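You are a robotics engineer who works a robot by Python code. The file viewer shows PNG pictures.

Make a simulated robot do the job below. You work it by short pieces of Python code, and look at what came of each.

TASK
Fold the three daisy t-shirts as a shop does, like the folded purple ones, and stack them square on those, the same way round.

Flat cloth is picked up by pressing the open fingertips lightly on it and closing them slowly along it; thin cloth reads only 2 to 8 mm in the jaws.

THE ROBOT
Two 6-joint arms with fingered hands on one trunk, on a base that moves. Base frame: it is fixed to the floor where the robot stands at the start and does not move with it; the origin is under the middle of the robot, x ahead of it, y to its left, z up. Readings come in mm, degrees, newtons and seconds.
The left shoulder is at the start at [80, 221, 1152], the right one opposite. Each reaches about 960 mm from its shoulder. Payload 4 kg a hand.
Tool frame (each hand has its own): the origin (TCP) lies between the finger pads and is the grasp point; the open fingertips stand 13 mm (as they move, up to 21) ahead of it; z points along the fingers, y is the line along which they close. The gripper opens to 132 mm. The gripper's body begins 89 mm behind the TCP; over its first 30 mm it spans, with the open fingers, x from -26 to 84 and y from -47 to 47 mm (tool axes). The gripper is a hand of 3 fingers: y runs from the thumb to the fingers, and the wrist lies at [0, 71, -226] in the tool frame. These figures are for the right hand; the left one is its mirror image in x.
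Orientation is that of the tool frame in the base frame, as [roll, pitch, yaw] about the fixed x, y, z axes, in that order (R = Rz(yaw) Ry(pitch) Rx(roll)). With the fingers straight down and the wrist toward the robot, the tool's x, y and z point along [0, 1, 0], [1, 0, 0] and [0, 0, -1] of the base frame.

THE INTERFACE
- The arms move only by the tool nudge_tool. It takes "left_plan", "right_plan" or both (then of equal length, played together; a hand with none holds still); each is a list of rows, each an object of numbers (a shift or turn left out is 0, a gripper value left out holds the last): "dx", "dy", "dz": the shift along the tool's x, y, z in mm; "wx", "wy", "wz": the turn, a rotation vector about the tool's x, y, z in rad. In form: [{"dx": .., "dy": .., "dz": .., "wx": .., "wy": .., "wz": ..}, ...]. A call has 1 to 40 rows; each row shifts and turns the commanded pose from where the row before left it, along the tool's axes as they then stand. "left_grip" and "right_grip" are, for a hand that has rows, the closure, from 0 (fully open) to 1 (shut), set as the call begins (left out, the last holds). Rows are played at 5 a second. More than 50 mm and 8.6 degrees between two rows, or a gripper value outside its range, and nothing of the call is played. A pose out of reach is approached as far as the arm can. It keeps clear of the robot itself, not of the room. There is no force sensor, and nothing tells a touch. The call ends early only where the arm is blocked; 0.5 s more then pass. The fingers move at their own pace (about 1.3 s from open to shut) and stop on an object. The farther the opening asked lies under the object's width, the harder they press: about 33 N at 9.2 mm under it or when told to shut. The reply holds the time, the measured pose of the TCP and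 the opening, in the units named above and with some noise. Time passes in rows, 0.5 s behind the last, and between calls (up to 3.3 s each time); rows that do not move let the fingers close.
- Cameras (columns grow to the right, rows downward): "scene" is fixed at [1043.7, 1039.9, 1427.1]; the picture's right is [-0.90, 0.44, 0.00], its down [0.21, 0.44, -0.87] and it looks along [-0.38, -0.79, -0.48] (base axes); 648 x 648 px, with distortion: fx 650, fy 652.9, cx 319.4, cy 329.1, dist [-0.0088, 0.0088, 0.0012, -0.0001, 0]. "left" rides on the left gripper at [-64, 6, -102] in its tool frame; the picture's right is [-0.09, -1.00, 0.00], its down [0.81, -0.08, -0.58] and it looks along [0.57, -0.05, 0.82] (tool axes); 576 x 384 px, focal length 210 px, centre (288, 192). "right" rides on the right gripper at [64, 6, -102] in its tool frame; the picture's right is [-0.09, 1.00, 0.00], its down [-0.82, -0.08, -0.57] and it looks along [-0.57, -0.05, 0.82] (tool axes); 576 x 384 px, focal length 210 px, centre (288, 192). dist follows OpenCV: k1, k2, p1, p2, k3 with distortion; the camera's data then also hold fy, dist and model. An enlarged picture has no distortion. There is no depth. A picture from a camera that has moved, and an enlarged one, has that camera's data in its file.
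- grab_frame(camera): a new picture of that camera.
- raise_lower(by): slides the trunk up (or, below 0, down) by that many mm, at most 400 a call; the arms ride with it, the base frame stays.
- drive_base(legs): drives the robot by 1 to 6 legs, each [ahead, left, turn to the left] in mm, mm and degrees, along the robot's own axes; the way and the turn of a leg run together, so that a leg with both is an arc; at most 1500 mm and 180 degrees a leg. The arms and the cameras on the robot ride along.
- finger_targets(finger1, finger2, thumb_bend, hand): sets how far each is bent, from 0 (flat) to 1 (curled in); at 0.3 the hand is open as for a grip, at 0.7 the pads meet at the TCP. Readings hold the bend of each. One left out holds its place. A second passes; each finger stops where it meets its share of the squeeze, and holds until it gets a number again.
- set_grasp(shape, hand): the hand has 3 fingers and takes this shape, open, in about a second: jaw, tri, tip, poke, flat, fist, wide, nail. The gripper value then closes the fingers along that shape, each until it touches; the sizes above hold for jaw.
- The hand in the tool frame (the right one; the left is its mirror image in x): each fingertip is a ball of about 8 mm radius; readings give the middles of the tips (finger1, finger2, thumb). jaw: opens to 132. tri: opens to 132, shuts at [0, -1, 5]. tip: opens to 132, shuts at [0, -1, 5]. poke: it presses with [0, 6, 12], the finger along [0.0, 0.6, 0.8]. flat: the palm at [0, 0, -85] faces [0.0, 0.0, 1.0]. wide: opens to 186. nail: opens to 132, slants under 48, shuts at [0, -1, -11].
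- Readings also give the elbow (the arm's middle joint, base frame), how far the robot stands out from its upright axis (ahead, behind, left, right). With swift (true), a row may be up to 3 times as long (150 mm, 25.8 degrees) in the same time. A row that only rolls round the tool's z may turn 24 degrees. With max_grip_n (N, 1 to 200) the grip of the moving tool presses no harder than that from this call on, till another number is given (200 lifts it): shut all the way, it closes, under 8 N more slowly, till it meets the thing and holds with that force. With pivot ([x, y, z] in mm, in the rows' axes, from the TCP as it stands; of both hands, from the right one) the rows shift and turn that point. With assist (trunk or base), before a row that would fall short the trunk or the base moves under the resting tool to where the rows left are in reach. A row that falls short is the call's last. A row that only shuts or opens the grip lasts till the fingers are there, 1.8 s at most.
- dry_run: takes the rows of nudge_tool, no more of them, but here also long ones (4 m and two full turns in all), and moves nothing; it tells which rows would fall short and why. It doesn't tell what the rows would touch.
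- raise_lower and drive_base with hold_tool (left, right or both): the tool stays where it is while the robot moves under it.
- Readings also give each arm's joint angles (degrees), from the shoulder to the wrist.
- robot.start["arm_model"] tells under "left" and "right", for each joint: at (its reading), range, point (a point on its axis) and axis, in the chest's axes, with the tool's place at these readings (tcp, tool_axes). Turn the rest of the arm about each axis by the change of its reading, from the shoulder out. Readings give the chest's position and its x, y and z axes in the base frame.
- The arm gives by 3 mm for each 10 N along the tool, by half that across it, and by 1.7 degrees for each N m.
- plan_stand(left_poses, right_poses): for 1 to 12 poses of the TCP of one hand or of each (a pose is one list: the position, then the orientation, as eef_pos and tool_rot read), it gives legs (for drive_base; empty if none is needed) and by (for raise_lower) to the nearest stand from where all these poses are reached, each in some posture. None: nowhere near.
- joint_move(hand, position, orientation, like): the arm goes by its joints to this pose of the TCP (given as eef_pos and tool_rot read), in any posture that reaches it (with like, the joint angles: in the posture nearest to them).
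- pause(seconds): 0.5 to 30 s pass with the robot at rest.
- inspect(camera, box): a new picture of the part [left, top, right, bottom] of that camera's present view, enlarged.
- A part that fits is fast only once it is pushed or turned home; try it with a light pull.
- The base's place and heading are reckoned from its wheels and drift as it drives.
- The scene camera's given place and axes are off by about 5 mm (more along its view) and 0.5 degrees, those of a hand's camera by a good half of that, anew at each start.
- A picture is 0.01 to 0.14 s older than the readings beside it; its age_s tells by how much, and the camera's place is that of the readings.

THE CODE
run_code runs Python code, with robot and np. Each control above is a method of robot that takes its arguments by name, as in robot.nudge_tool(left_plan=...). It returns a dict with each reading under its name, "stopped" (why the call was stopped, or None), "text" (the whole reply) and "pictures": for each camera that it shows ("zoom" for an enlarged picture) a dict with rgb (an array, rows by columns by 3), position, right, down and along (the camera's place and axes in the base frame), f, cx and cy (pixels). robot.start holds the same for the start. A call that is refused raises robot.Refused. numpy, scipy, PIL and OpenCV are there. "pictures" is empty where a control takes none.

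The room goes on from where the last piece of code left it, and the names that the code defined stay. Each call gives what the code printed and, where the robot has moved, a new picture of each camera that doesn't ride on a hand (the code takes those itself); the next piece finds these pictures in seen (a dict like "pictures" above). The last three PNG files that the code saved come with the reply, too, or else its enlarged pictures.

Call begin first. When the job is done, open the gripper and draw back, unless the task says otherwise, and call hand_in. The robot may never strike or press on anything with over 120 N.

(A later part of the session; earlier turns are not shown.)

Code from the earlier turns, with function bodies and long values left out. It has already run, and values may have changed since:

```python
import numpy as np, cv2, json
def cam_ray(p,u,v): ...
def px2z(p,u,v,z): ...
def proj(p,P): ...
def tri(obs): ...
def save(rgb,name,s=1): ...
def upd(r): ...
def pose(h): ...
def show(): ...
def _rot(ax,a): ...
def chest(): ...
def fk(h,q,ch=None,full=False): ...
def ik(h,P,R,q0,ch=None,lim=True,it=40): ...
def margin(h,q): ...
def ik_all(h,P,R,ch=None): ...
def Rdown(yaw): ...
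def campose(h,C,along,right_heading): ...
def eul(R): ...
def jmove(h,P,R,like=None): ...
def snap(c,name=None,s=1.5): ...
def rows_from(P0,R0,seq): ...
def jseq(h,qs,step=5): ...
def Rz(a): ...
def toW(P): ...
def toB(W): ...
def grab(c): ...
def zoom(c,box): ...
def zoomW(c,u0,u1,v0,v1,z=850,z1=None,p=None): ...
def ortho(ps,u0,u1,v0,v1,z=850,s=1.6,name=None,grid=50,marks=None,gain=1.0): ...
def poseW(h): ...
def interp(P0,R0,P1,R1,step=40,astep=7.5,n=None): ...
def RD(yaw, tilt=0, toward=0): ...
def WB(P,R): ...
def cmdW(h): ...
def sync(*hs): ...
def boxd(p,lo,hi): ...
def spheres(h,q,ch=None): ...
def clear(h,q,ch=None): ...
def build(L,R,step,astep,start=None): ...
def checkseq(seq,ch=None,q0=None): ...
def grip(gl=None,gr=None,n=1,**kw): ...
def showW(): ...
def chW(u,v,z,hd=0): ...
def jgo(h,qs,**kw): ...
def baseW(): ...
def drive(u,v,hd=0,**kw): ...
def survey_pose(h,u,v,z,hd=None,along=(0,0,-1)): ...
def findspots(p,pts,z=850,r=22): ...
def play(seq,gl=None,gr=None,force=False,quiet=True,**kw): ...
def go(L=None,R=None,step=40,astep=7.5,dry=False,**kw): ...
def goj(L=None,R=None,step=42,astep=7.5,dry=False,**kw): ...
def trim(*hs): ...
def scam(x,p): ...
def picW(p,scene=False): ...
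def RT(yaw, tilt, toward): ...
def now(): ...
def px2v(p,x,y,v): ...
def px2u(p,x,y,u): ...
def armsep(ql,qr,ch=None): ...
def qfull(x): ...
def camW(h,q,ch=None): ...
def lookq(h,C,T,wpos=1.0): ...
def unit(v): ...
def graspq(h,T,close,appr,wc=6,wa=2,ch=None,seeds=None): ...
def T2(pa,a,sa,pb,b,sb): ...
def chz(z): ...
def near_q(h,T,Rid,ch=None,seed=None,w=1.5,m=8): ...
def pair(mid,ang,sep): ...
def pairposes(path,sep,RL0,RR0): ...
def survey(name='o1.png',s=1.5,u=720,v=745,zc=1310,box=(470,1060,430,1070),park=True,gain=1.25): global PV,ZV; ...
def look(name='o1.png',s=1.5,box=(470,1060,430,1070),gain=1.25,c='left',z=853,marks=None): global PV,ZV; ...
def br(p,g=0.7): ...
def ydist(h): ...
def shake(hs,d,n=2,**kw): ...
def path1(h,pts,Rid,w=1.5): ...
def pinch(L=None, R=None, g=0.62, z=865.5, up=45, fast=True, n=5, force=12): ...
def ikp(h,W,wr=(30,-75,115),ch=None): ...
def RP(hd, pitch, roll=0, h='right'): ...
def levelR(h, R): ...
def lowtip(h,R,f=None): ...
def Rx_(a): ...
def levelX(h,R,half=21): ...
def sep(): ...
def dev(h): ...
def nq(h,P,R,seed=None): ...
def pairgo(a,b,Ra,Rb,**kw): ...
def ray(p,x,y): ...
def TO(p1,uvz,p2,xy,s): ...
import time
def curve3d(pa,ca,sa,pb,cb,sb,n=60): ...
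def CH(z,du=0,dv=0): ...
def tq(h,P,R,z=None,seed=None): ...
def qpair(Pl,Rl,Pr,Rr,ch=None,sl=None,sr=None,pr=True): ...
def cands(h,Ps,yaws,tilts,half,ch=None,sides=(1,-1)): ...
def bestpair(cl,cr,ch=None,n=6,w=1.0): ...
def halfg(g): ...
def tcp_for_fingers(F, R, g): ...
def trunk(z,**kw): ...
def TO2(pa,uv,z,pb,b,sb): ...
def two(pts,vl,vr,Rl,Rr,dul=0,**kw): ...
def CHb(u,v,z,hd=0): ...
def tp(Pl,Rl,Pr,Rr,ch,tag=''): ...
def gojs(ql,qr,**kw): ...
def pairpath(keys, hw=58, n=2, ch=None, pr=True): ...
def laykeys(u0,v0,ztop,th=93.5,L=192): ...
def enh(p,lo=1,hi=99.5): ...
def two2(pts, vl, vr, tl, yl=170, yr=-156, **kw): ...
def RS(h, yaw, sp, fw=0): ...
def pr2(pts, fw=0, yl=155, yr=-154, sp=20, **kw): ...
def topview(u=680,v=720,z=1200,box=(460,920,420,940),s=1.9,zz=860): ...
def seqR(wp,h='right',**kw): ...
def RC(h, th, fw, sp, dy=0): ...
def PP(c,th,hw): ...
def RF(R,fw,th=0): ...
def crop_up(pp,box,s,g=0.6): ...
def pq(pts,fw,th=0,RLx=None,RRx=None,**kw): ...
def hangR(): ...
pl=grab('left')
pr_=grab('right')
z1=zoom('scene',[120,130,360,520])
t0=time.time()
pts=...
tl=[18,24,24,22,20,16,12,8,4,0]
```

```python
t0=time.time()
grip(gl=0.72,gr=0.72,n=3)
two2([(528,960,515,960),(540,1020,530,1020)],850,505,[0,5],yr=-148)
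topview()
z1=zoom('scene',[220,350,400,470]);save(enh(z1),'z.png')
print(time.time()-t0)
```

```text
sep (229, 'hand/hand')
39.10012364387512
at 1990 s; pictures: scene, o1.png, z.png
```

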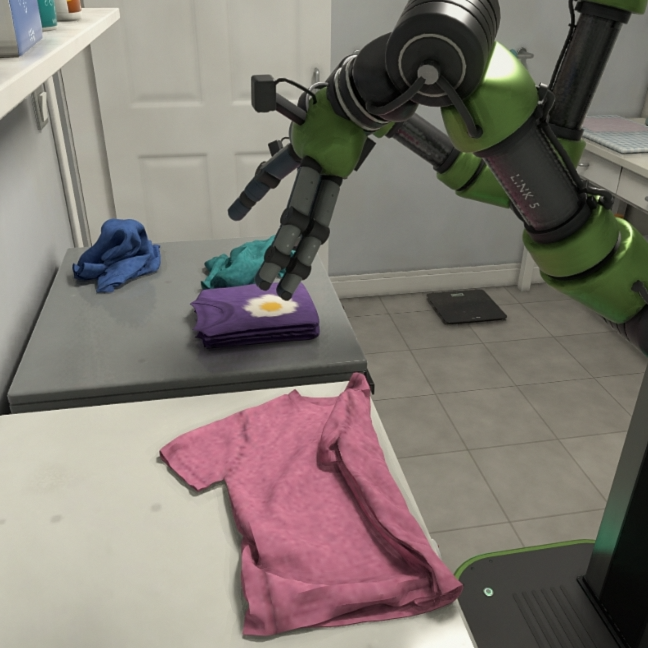

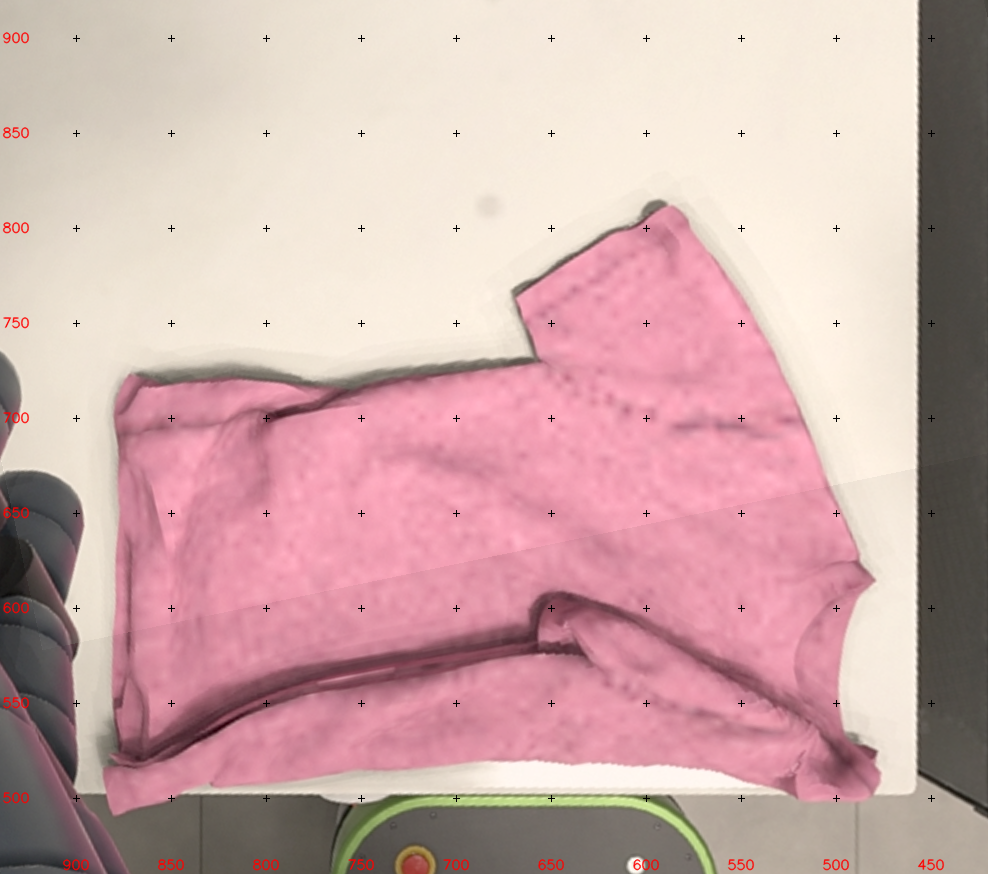

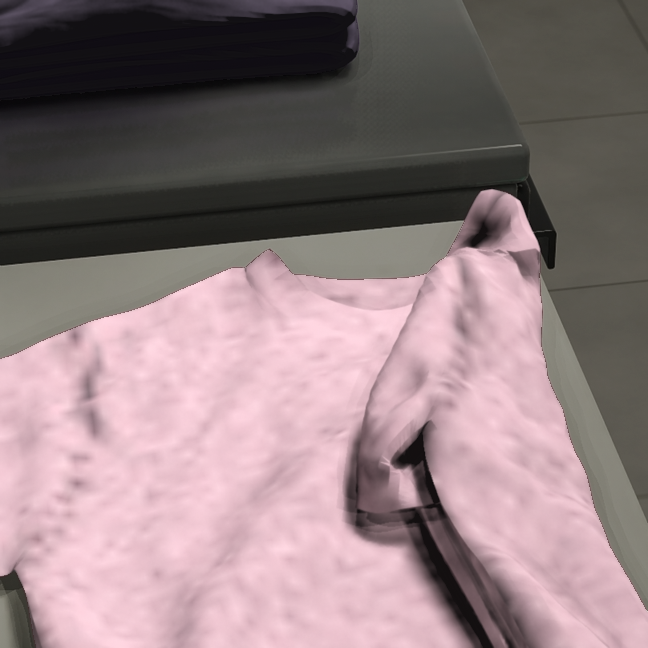

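```python
z1=zoom('scene',[215,520,335,640]);save(enh(z1),'z.png')
z2=zoom('scene',[345,520,465,640]);save(enh(z2),'z2.png')
```

```text
at 1990 s; pictures: z.png, z2.png
```

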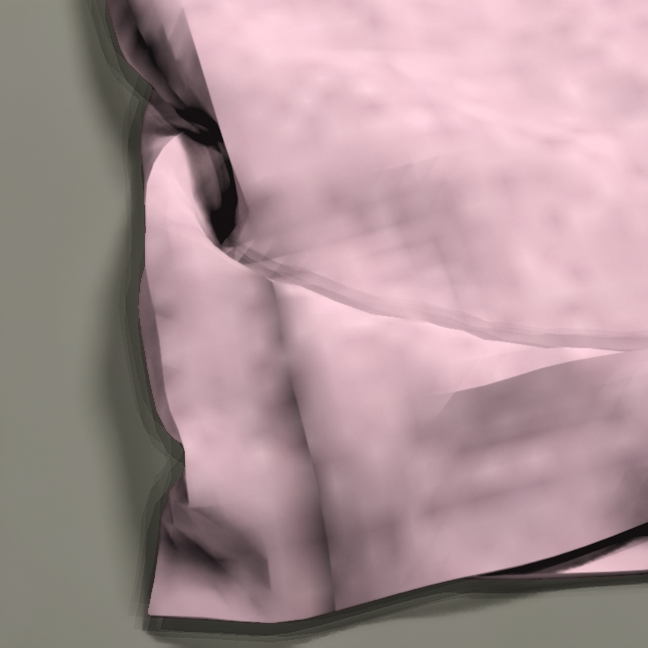

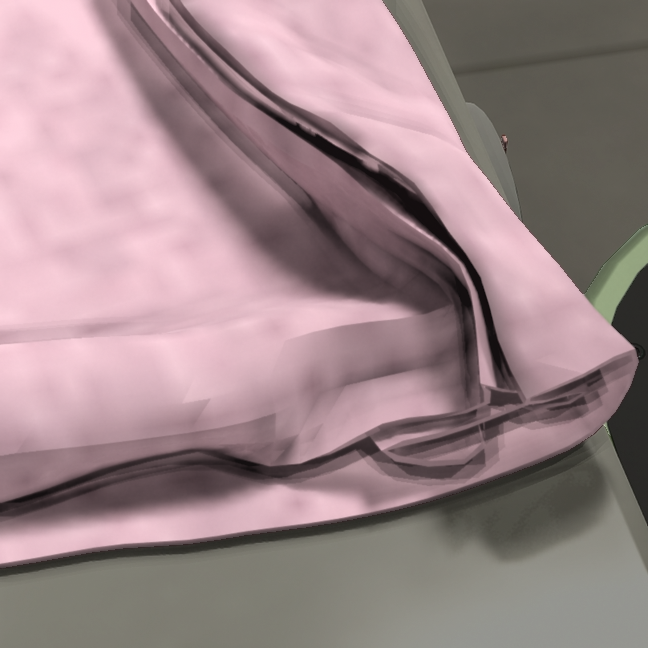

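```python
zl=zoomW('left',640,760,780,900,z=865);save(enh(zl),'z2.png')
for y,x in [(612,333),(500,315),(400,295),(290,272)]:
    print([np.round(px2z(z1,x,y,z)) for z in (860,870,880,890)])
```

```text
[array([686., 884., 860.]), array([687., 891., 870.]), array([687., 898., 880.]), array([688., 905., 890.])]
[array([687., 860., 860.]), array([687., 868., 870.]), array([688., 875., 880.]), array([688., 883., 890.])]
[array([688., 837., 860.]), array([688., 845., 870.]), array([689., 853., 880.]), array([689., 862., 890.])]
[array([689., 811., 860.]), array([690., 819., 870.]), array([690., 828., 880.]), array([691., 836., 890.])]
at 1990 s; pictures: z2.png
```

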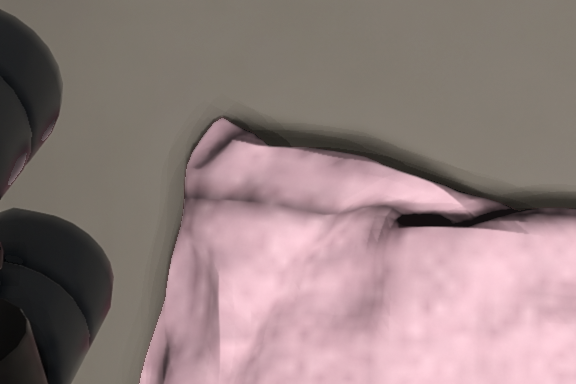

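```python
print(tri([(z1,222,243),(zl,398,220)]))
print(tri([(z1,333,612),(zl,185,197)]))
print(tri([(z1,150,613),(zl,222,118)]))
print(tri([(z1,185,135),(zl,480,212)]))
print(tri([(z1,410,420),(zl,218,275)]))
```

```text
(array([699.1, 799.5, 862.5]), [1.1, 1.1])
(array([688.2, 880.2, 855.4]), [2.4, 2.4])
(array([721.1, 873.8, 854.6]), [2.6, 2.6])
(array([706.8, 769.9, 862.7]), [3.9, 3.9])
(array([666.1, 856.6, 873.7]), [1.9, 1.9])
at 1990 s; pictures: none, as the robot has not moved
```

```python
t0=time.time()
drive(0,563)
pinch(L=(686,841,RD(171),869),R=(646,532,RD(-151),864),g=0.75,up=50,force=20)
go(L=([680,841,925],RD(171)),R=([645,532,905],RD(-151)),step=25)
print(ydist('left'),ydist('right'))
z1=zoom('scene',[190,460,370,640]);save(enh(z1),'z.png')
print(time.time()-t0)
```

```text
base [  1.  563.   -0.1]
left [684.7 840.5 871.5] [15.7 14. ] 0.0
right [647.1 532.5 866.8] [17.8 17.9] 0.0
[10.5 10.8] [12.  11.3]
93.32452607154846
at 2001 s; pictures: scene, z.png
```

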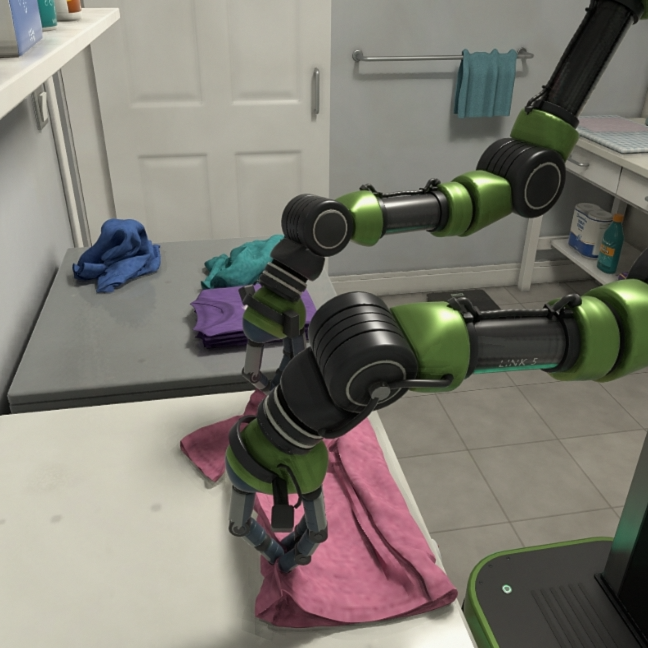

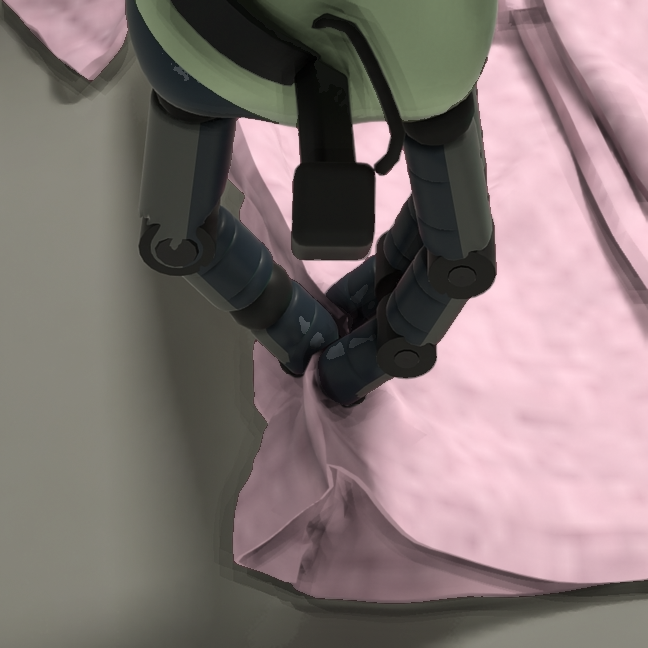

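```python
t0=time.time()
trunk(1495,hold_tool='both')
pts=[(625,980,645,1020),(590,1100,595,1160),(560,1200,560,1265),(540,1235,540,1298)]
tl=[5,12,20,24]
if two2(pts,841,533,tl,yr=-150,dry=True): two2(pts,841,533,tl,yr=-150)
print(ydist('left'),ydist('right'))
z1=zoom('scene',[260,140,600,560]);save(enh(z1),'z.png')
pl=grab('left');save(br(pl,0.7),'l.png',2)
print(time.time()-t0)
```

```text
True {'left': {'n': 12, 'err': 0.0, 'margin': (2, 11), 'clear': (142, 'fing/tops'), 'q': [13, 22, 0, 141, 18, -100, 170]}, 'right': {'n': 12, 'err': 0.0, 'margin': (2, 7), 'clear': (114, 'fing/tops'), 'q': [-26, 16, 0, 133, -4, -87, 169]}}
[10.5 10.8] [10.4 11.3]
87.58528709411621
at 2007 s; pictures: scene, z.png, l.png
```

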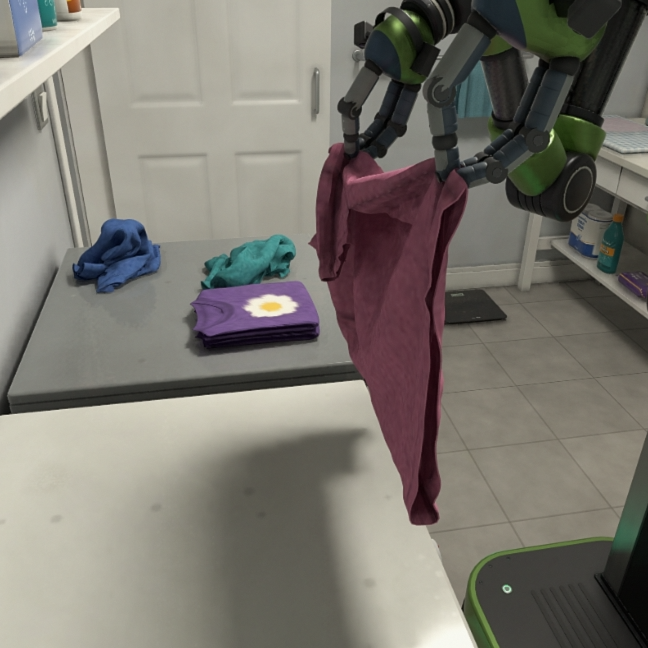

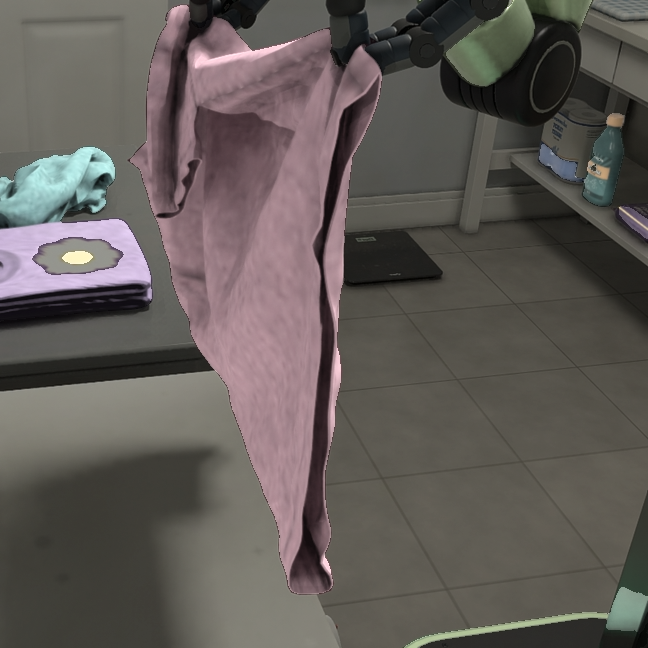

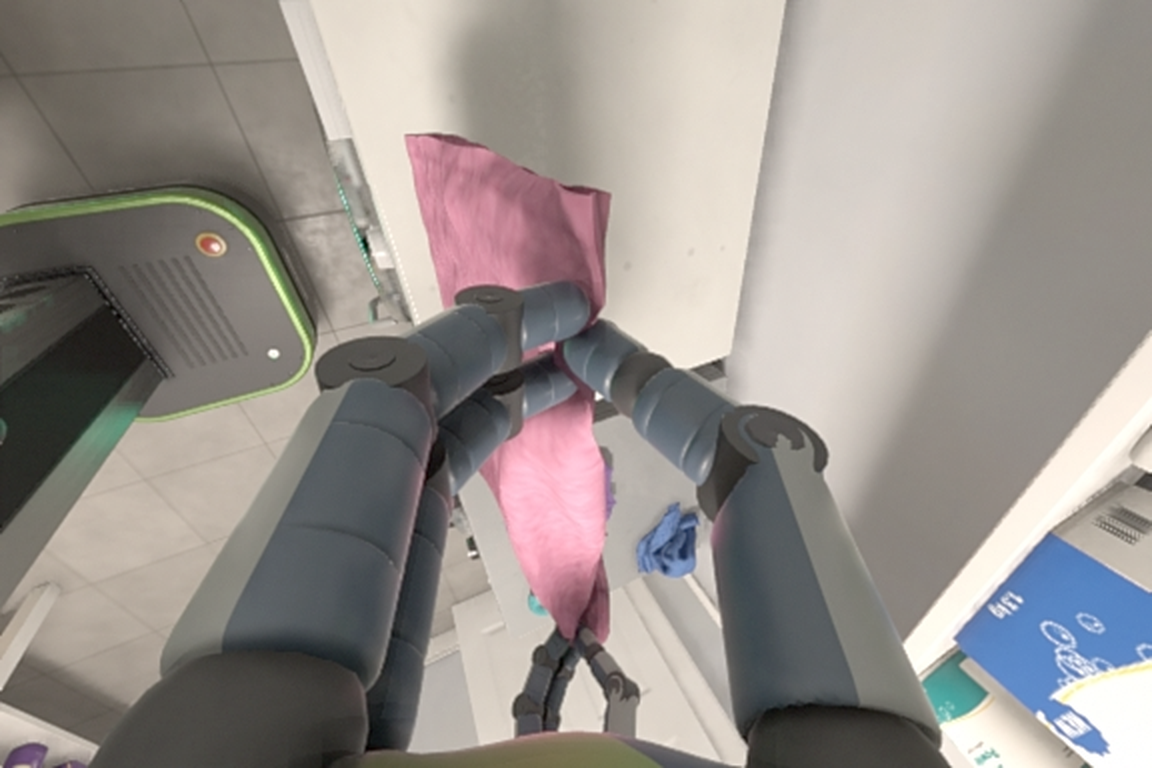

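```python
t0=time.time()
pts=[(510,1200,515,1255),(503,1160,510,1212),(565,1100,585,1150),(635,1040,662,1082),(700,980,735,1012)]
tl=[24,24,22,20,18]
if two2(pts,841,531,tl,yr=-150,dry=True):
    two2(pts,841,531,tl,yr=-150)
    drive(85,563,hold_tool='both'); trunk(1420,hold_tool='both')
    pts=[(755,928,805,945),(798,888,868,886)]
    if two2(pts,841,531,[18,18],yr=-150,dry=True): two2(pts,841,531,[18,18],yr=-150)
showW()
print(time.time()-t0)
```

```text
True {'left': {'n': 13, 'err': 0.0, 'margin': (3, 1), 'clear': (176, 'hand/shelf'), 'q': [8, 23, 0, 80, 17, -48, 156]}, 'right': {'n': 13, 'err': 0.8, 'margin': (0, 3), 'clear': (150, 'fing/tops'), 'q': [-17, 22, 0, 78, 7, -43, 161]}}
base [ 80.9 566.3   0.2]
True {'left': {'n': 6, 'err': 0.0, 'margin': (13, 0), 'clear': (54, 'fing/tops'), 'q': [7, 32, 0, 56, 23, -34, 149]}, 'right': {'n': 6, 'err': 0.0, 'margin': (6, 0), 'clear': (58, 'fing/tops'), 'q': [-17, 24, 0, 71, 8, -39, 160]}}
left [868.9 839.1 885.3] cmd [868. 841. 886.] yaw 169 z [ 31.  -0. -95.] gap 0.0 q [  7.  31.  58.  22. -34. 150.]
right [798.2 530.9 886.1] cmd [798. 531. 888.] yaw -149 z [ 31.   0. -95.] gap 0.0 q [-17.  23.  72.   8. -39. 160.]
t 2017.5 base [ 80.8 566.3] 0.2 chest z 1420.5
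162.49836111068726
at 2018 s; pictures: scene
```

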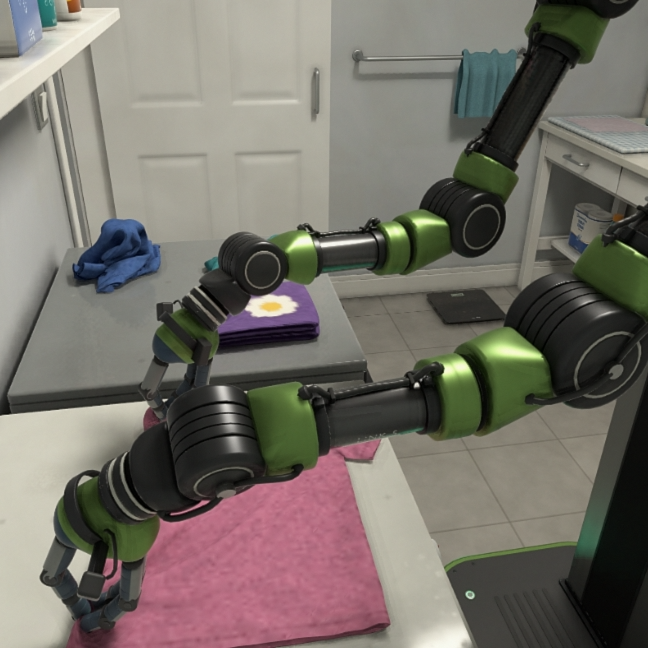

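```python
t0=time.time()
grip(gl=0.72,gr=0.72,n=3)
two2([(780,945,850,945),(740,1010,780,1010)],841,531,[18,18],yr=-150)
drive(-5,563); trunk(1495)
topview()
print(time.time()-t0)
```

```text
base [ -5.  559.7   0. ]
sep (197, 'hand/hand')
34.22041869163513
at 2029 s; pictures: scene, o1.png
```

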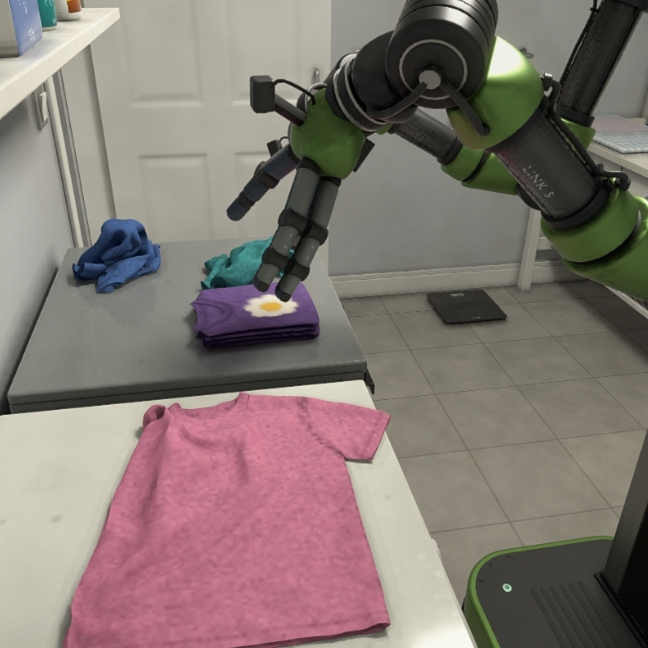

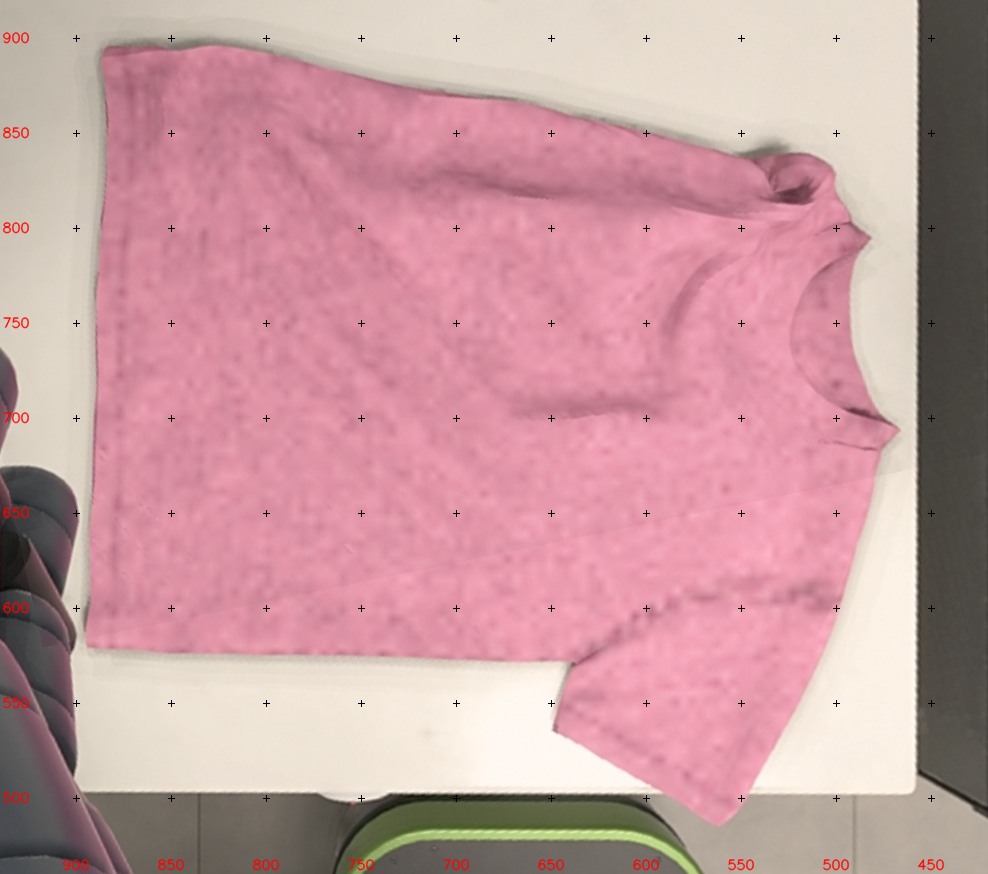

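```python
t0=time.time()
pinch(L=(661,864,RD(171),864),R=(664,516,RD(-151),864),g=0.75,up=50,force=20)
pts=[(664,905,661,905),(672,1000,670,1000),(660,1110,660,1110),(610,1195,610,1195),(550,1222,550,1222)]
tl=[0,5,12,20,24]
if two2(pts,864,516,tl,yl=171,yr=-151,dry=True): two2(pts,864,516,tl,yl=171,yr=-151)
print(ydist('left'),ydist('right'))
z1=zoom('scene',[240,140,600,560]);save(enh(z1),'z.png')
print(time.time()-t0)
```

```text
left [663.  864.8 865.5] [15.  16.8] 0.0
right [666.3 515.7 866.9] [20.1 18.1] 2.8
True {'left': {'n': 13, 'err': 0.0, 'margin': (9, 10), 'clear': (70, 'fing/tops'), 'q': [17, 11, 0, 135, 21, -85, 163]}, 'right': {'n': 13, 'err': 0.0, 'margin': (3, 12), 'clear': (70, 'fing/tops'), 'q': [-24, 15, 0, 131, -3, -84, 169]}}
[11.2 12.9] [12.5 13.1]
100.43516230583191
at 2040 s; pictures: scene, z.png
```

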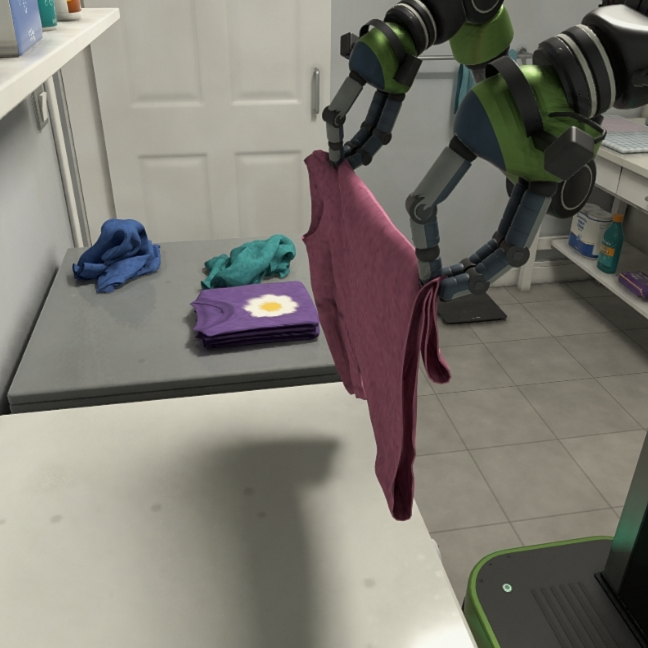

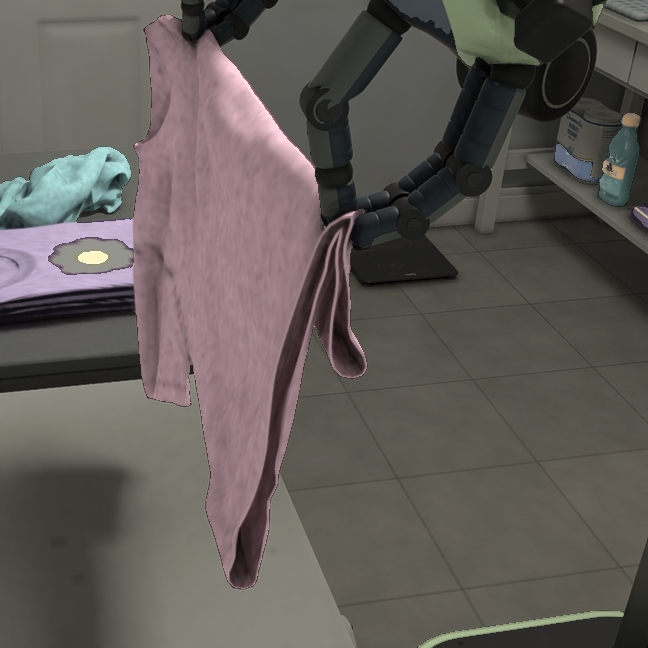

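```python
t0=time.time()
P=[(520,1195),(492,1168),(535,1122),(595,1068),(655,1027),(715,1018),(775,1018)]
pts=[(u,z,u,z) for u,z in P]; tl=list(np.linspace(24,12,7))
if two2(pts,864,516,tl,yl=171,yr=-151,dry=True): two2(pts,864,516,tl,yl=171,yr=-151)
pl=grab('left');save(br(pl,0.7),'l.png',2)
pr_=grab('right');save(br(pr_,0.7),'r.png',2)
print(time.time()-t0)
```

```text
True {'left': {'n': 14, 'err': 0.0, 'margin': (7, 2), 'clear': (126, 'wrist/shelf'), 'q': [9, 35, 0, 63, 17, -49, 156]}, 'right': {'n': 14, 'err': 1.7, 'margin': (0, 2), 'clear': (118, 'wrist/shelf'), 'q': [-14, 39, 0, 57, 11, -46, 159]}}
100.02361631393433
at 2048 s; pictures: scene, l.png, r.png
```

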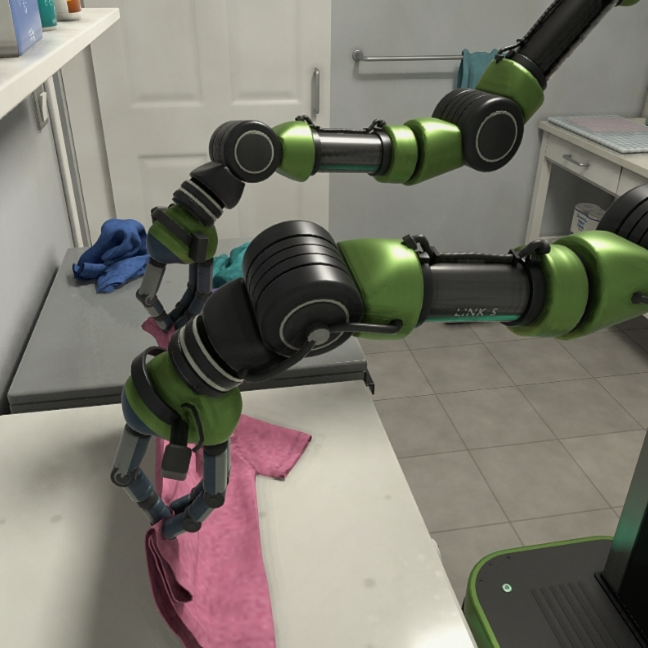

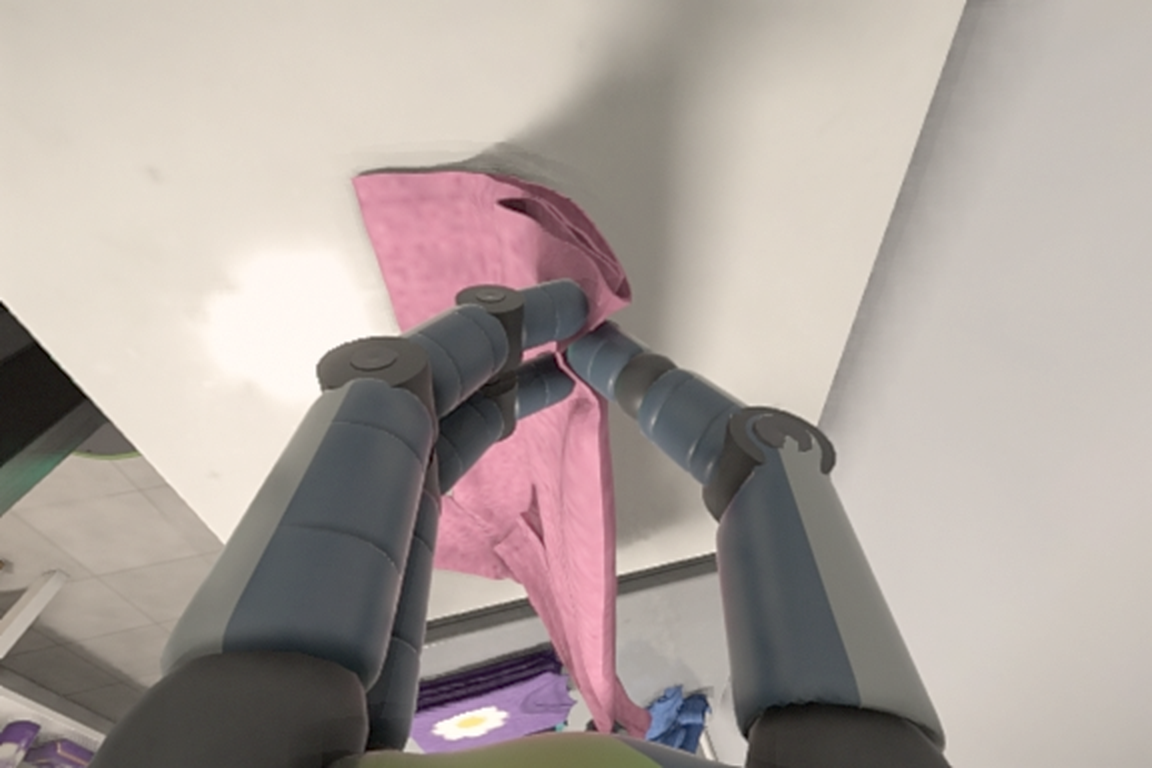

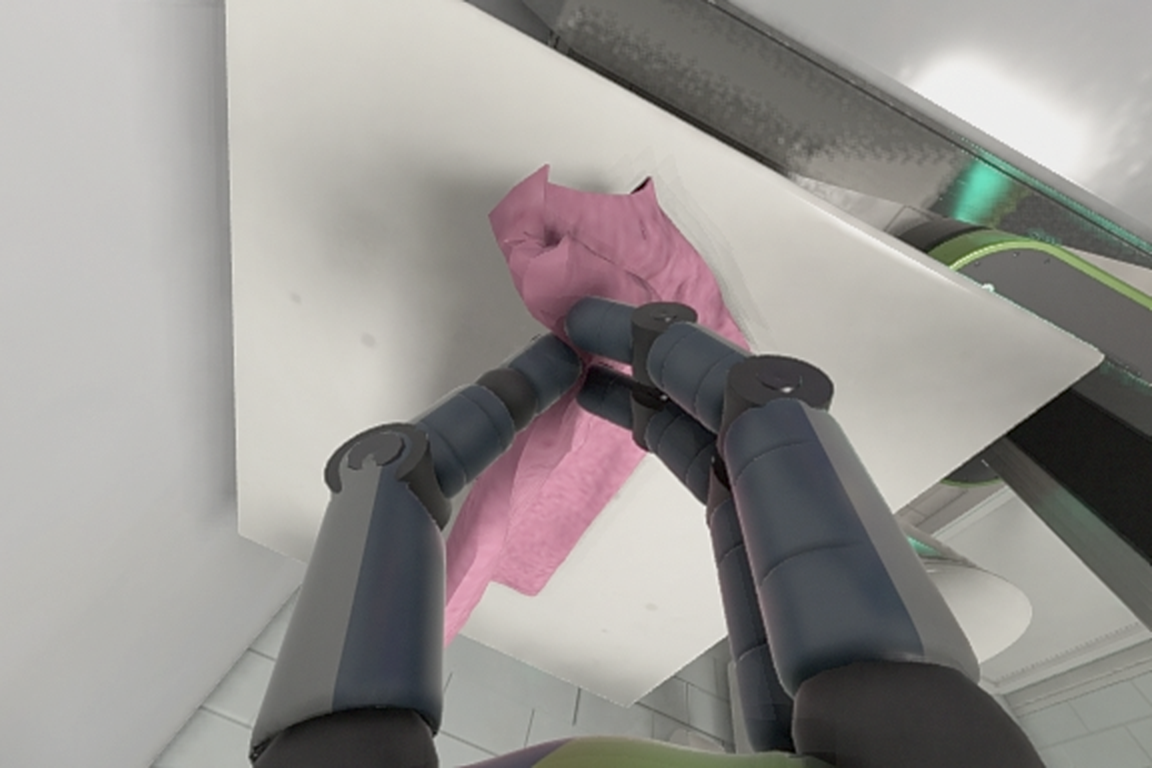

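```python
p=grab('scene')
for xy in [(257,477),(266,560),(275,645),(312,437),(284,480)]: print(np.round(px2z(p,*xy,855)))
print('left',np.round(px2z(pl,354/2,178/2,855)),np.round(px2z(pl,400/2,330/2,855)))
print('right',np.round(px2z(pr_,537/2,596/2,855)),np.round(px2z(pr_,648/2,452/2,855)))
showW()
```

```text
[683. 654. 855.]
[686. 788. 855.]
[689. 892. 855.]
[601. 586. 855.]
[650. 665. 855.]
left [694. 898. 855.] [690. 809. 855.]
right [691. 889. 855.] [688. 650. 855.]
left [ 776.9  864.4 1017.8] cmd [ 775.  864. 1018.] yaw 171 z [ 20.  -0. -98.] gap 0.0 q [  9.  34.  65.  17. -50. 156.]
right [ 778.   518.5 1017.5] cmd [ 775.  516. 1018.] yaw -150 z [ 21.   0. -98.] gap 0.1 q [-14.  38.  59.  11. -47. 159.]
t 2046.4 base [ -5.1 559.7] 0.0 chest z 1495.7
at 2052 s; pictures: none, as the robot has not moved
```

```python
t0=time.time()
pts=[(780,1014,782,1016),(737,1001,740,1003),(689,968,693,970),(650,930,654,931),(624,903,628,903),(604,888,608,887)]
tl=list(np.linspace(16,36,6))
if two2(pts,864,516,tl,yl=171,yr=-151,dry=True): two2(pts,864,516,tl,yl=171,yr=-151,step=30)
z1=zoom('scene',[150,380,420,648]);save(enh(z1),'z.png')
print(time.time()-t0)
```

```text
False {'left': {'n': 9, 'err': 0.0, 'margin': (18, 0), 'clear': (34, 'fing/tops'), 'q': [16, -3, 0, 84, 74, -22, 96]}, 'right': {'n': 9, 'err': 73.2, 'margin': (0, 8), 'clear': (48, 'fing/tops'), 'q': [-23, 0, 0, 82, -22, -10, 172]}}
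8.191209316253662
at 2053 s; pictures: z.png
```

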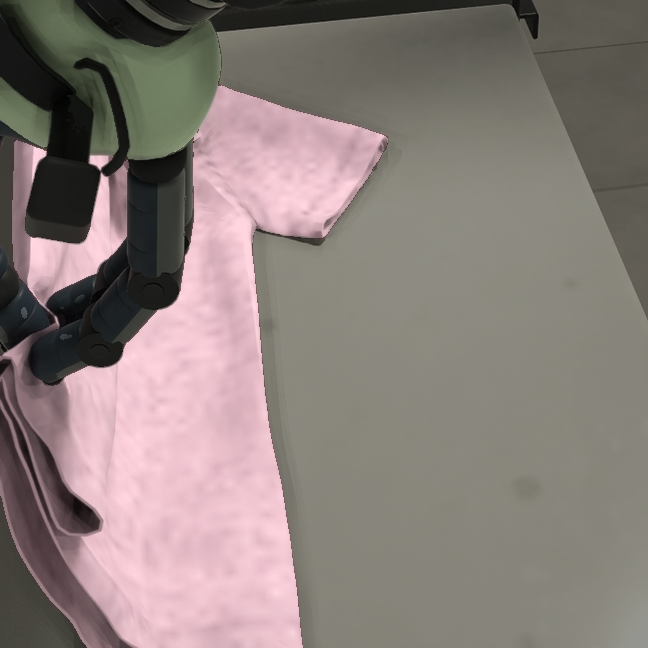

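```python
for tm,yr in [(30,-151),(28,-147),(32,-145),(36,-140)]:
    tl=list(np.linspace(14,tm,6)); print(tm,yr); two2(pts,864,516,tl,yl=171,yr=yr,dry=True)
```

```text
30 -151
True {'left': {'n': 9, 'err': 0.0, 'margin': (17, 0), 'clear': (42, 'fing/tops'), 'q': [15, -1, 0, 85, 53, -25, 117]}, 'right': {'n': 9, 'err': 0.0, 'margin': (1, 8), 'clear': (45, 'fing/tops'), 'q': [-22, 2, 0, 83, -6, -17, 171]}}
28 -147
True {'left': {'n': 9, 'err': 0.0, 'margin': (17, 0), 'clear': (44, 'fing/tops'), 'q': [15, 0, 0, 86, 48, -27, 123]}, 'right': {'n': 9, 'err': 0.0, 'margin': (14, 8), 'clear': (48, 'fing/tops'), 'q': [-21, 2, 0, 83, 5, -21, 158]}}
32 -145
True {'left': {'n': 9, 'err': 0.0, 'margin': (17, 0), 'clear': (39, 'fing/tops'), 'q': [15, -2, 0, 85, 59, -24, 111]}, 'right': {'n': 9, 'err': 0.0, 'margin': (20, 8), 'clear': (44, 'fing/tops'), 'q': [-21, 1, 0, 83, 8, -16, 152]}}
36 -140
True {'left': {'n': 10, 'err': 0.0, 'margin': (17, 0), 'clear': (34, 'fing/tops'), 'q': [16, -3, 0, 84, 74, -22, 96]}, 'right': {'n': 10, 'err': 0.1, 'margin': (22, 0), 'clear': (41, 'fing/tops'), 'q': [-21, 0, 0, 83, 23, -13, 132]}}
at 2053 s; pictures: none, as the robot has not moved
```

```python
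t0=time.time()
tl=list(np.linspace(14,32,6))
if two2(pts,864,516,tl,yl=171,yr=-147,dry=True):
    two2(pts,864,516,tl,yl=171,yr=-147,step=30)
    grip(gl=0.74,gr=0.74,n=3)
    two2([(590,905,594,905),(570,945,574,945),(560,1010,560,1010)],864,516,[32,30,22],yl=171,yr=-147,step=25)
    topview()
print(time.time()-t0)
```

```text
True {'left': {'n': 9, 'err': 0.0, 'margin': (17, 0), 'clear': (39, 'fing/tops'), 'q': [15, -2, 0, 85, 59, -24, 111]}, 'right': {'n': 9, 'err': 0.1, 'margin': (13, 8), 'clear': (44, 'fing/tops'), 'q': [-21, 1, 0, 83, 3, -15, 159]}}
sep (233, 'hand/hand')
71.59837031364441
at 2062 s; pictures: scene, o1.png
```

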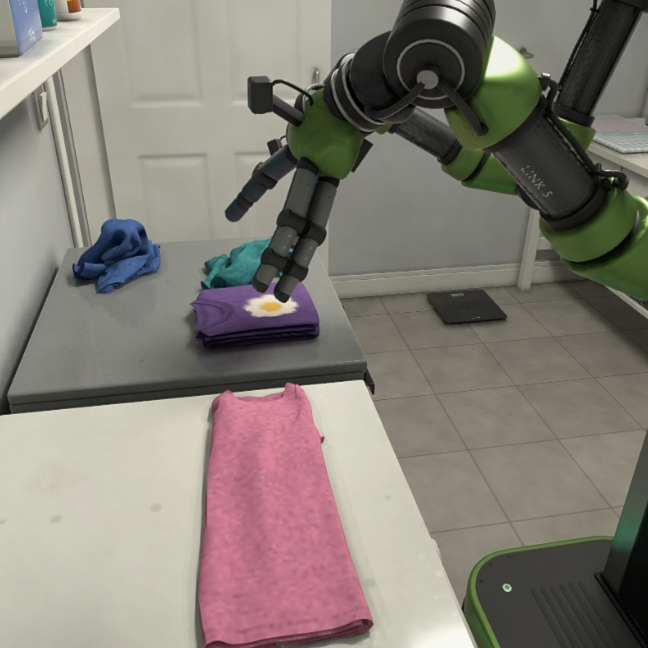

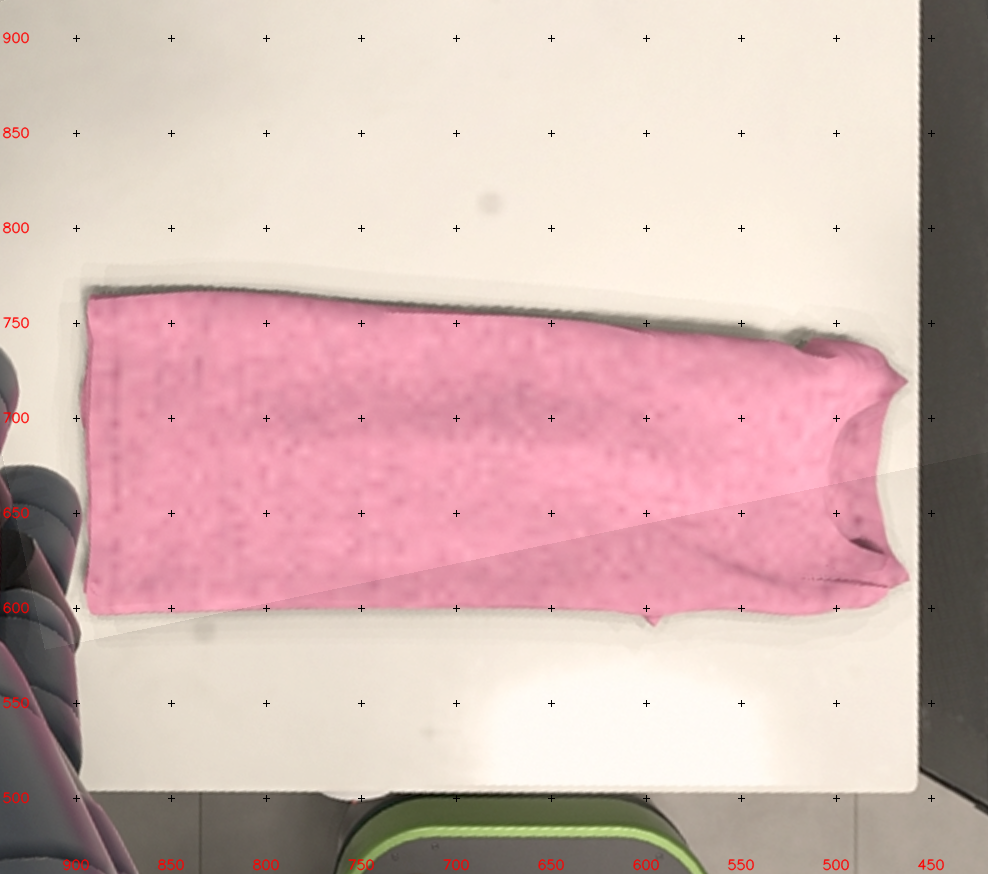

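```python
Rr0,dep=levelX('right',RD(-82,30,8),half=34); print(dep, np.round(Rr0,2))
Rl0=RD(90)
for zc in (1495,1440):
  for du in (0,45):
    print('chest',zc,du)
    ch=CH(zc,du,0)
    keys=[(678,687,866,0,Rl0,Rr0),(678,687,1000,0,Rl0,Rr0),(678,687,1110,0,RD(95,8,0),Rr0)]
    pairpath(keys,hw=50,ch=ch)
```

```text
14.279639608607233 [[ 0.9  0.1  0.5]
 [ 0.1 -1.  -0.1]
 [ 0.5  0.1 -0.9]]
chest 1495 0
(678, 687, 866, 0) L [ -3  47  18  45 -56  70] e0 a14 (51, 'thumb/tops') R [-33  27  51  28 -42  91] e0 a0 (41, 'thumb/tops') (-16, 'hand/cam')
(678, 687, 1000, 0) L [ -2  49  38  40 -86  90] e0 a0 (71, 'wrist/shelf') R [-33  24  78  21 -64 104] e0 a0 (175, 'thumb/tops') (11, 'hand/cam')
(678, 687, 1110, 0) L [ -2  42  69  40 -96 104] e0 a0 (68, 'wrist/shelf') R [-33  28  91  19 -79 109] e0 a0 (189, 'cam/shelf') (-11, 'fore/flange')
chest 1495 45
(678, 687, 866, 0) L [ -2  47  18  43 -68  75] e0 a2 (51, 'fing/tops') R [-36  19  63  24 -44  98] e0 a0 (41, 'thumb/tops') (7, 'hand/cam')
(678, 687, 1000, 0) L [ -2  38  59  40 -94  96] e0 a0 (71, 'wrist/shelf') R [-36  18  87  18 -65 107] e0 a0 (175, 'thumb/tops') (8, 'fore/flange')
(678, 687, 1110, 0) L [  -2   35   83   40 -100  108] e0 a0 (68, 'wrist/shelf') R [-36  23  99  17 -81 113] e0 a0 (189, 'cam/shelf') (-21, 'fore/hand')
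chest 1440 0
(678, 687, 866, 0) L [ -2  52  18  42 -69  77] e0 a5 (51, 'fing/tops') R [-33  24  65  24 -51  98] e0 a0 (41, 'thumb/tops') (1, 'hand/cam')
(678, 687, 1000, 0) L [ -2  48  49  40 -94  96] e0 a0 (71, 'wrist/shelf') R [-33  25  85  19 -71 107] e0 a0 (175, 'thumb/tops') (7, 'fore/flange')
(678, 687, 1110, 0) L [  -2   45   73   40 -101  109] e0 a0 (68, 'wrist/shelf') R [-33  31  95  18 -86 112] e0 a0 (189, 'cam/shelf') (-23, 'fore/hand')
chest 1440 45
(678, 687, 866, 0) L [ -2  40  41  40 -82  87] e0 a0 (51, 'fing/tops') R [-36  17  75  21 -53 103] e0 a0 (41, 'thumb/tops') (11, 'hand/cam')
(678, 687, 1000, 0) L [  -2   39   67   41 -100  102] e0 a0 (71, 'wrist/shelf') R [-36  20  94  17 -73 110] e0 a0 (175, 'thumb/tops') (-4, 'fore/flange')
(678, 687, 1110, 0) L [  -2   38   86   41 -105  113] e0 a0 (68, 'wrist/shelf') R [-36  27 103  17 -89 115] e0 a0 (189, 'cam/shelf') (-34, 'fore/hand')
at 2062 s; pictures: none, as the robot has not moved
```

```python
import itertools,io,contextlib
t0=time.time()
res=[]
for (zc,du),(yl,tl_),(yr,tr_) in itertools.product([(1440,45),(1470,85),(1430,85)],[(90,0),(100,0),(105,-8),(90,-10)],[(-82,32),(-75,38),(-90,40)]):
    ch=CH(zc,du,0); Rl_=RD(yl,tl_,0); Rr_=levelX('right',RD(yr,tr_,8),half=34)[0]
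    out=[]
    for z in (866,1095):
        ql,A,e1,a1=near_q('left',[729,687,z],Rl_,ch); qr,B,e2,a2=near_q('right',[627,687,z],Rr_,ch)
        out.append((armsep(ql,qr,ch),round(max(a1,a2)),min(clear('left',ql,ch)[0],clear('right',qr,ch)[0])))
    res.append((min(o[0][0] for o in out),zc,du,yl,tl_,yr,tr_,out))
res.sort(key=lambda r:-r[0])
for r in res[:14]: print(r)
print(time.time()-t0)
```

```text
(-3, 1440, 45, 90, -10, -75, 38, [((45, 'hand/cam'), 4, 35), ((-3, 'fore/hand'), 9, 18)])
(-4, 1470, 85, 90, -10, -75, 38, [((52, 'hand/cam'), 0, 35), ((-4, 'fore/hand'), 11, 25)])
(-7, 1430, 85, 90, -10, -75, 38, [((52, 'fore/wrist'), 0, 36), ((-7, 'fore/hand'), 16, 41)])
(-12, 1440, 45, 105, -8, -75, 38, [((48, 'hand/cam'), 0, 35), ((-12, 'fore/hand'), 0, 16)])
(-13, 1440, 45, 90, 0, -75, 38, [((31, 'hand/cam'), 0, 35), ((-13, 'fore/hand'), 4, 43)])
(-14, 1440, 45, 90, -10, -82, 32, [((31, 'hand/cam'), 4, 40), ((-14, 'fore/hand'), 9, 18)])
(-15, 1470, 85, 90, 0, -75, 38, [((31, 'hand/cam'), 0, 35), ((-15, 'fore/hand'), 5, 46)])
(-15, 1470, 85, 105, -8, -75, 38, [((48, 'hand/cam'), 0, 35), ((-15, 'fore/hand'), 0, 17)])
(-16, 1440, 45, 100, 0, -75, 38, [((31, 'hand/cam'), 0, 35), ((-16, 'fore/hand'), 0, 42)])
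(-17, 1470, 85, 100, 0, -75, 38, [((31, 'hand/cam'), 0, 35), ((-17, 'fore/hand'), 0, 42)])
(-17, 1430, 85, 105, -8, -75, 38, [((41, 'fore/wrist'), 0, 36), ((-17, 'fore/hand'), 6, 34)])
(-18, 1470, 85, 90, -10, -82, 32, [((39, 'hand/cam'), 0, 40), ((-18, 'fore/hand'), 11, 25)])
(-19, 1430, 85, 90, 0, -75, 38, [((31, 'hand/cam'), 0, 36), ((-19, 'fore/hand'), 10, 63)])
(-20, 1430, 85, 90, -10, -82, 32, [((31, 'fore/wrist'), 0, 40), ((-20, 'fore/hand'), 16, 41)])
21.292943716049194
at 2062 s; pictures: none, as the robot has not moved
```

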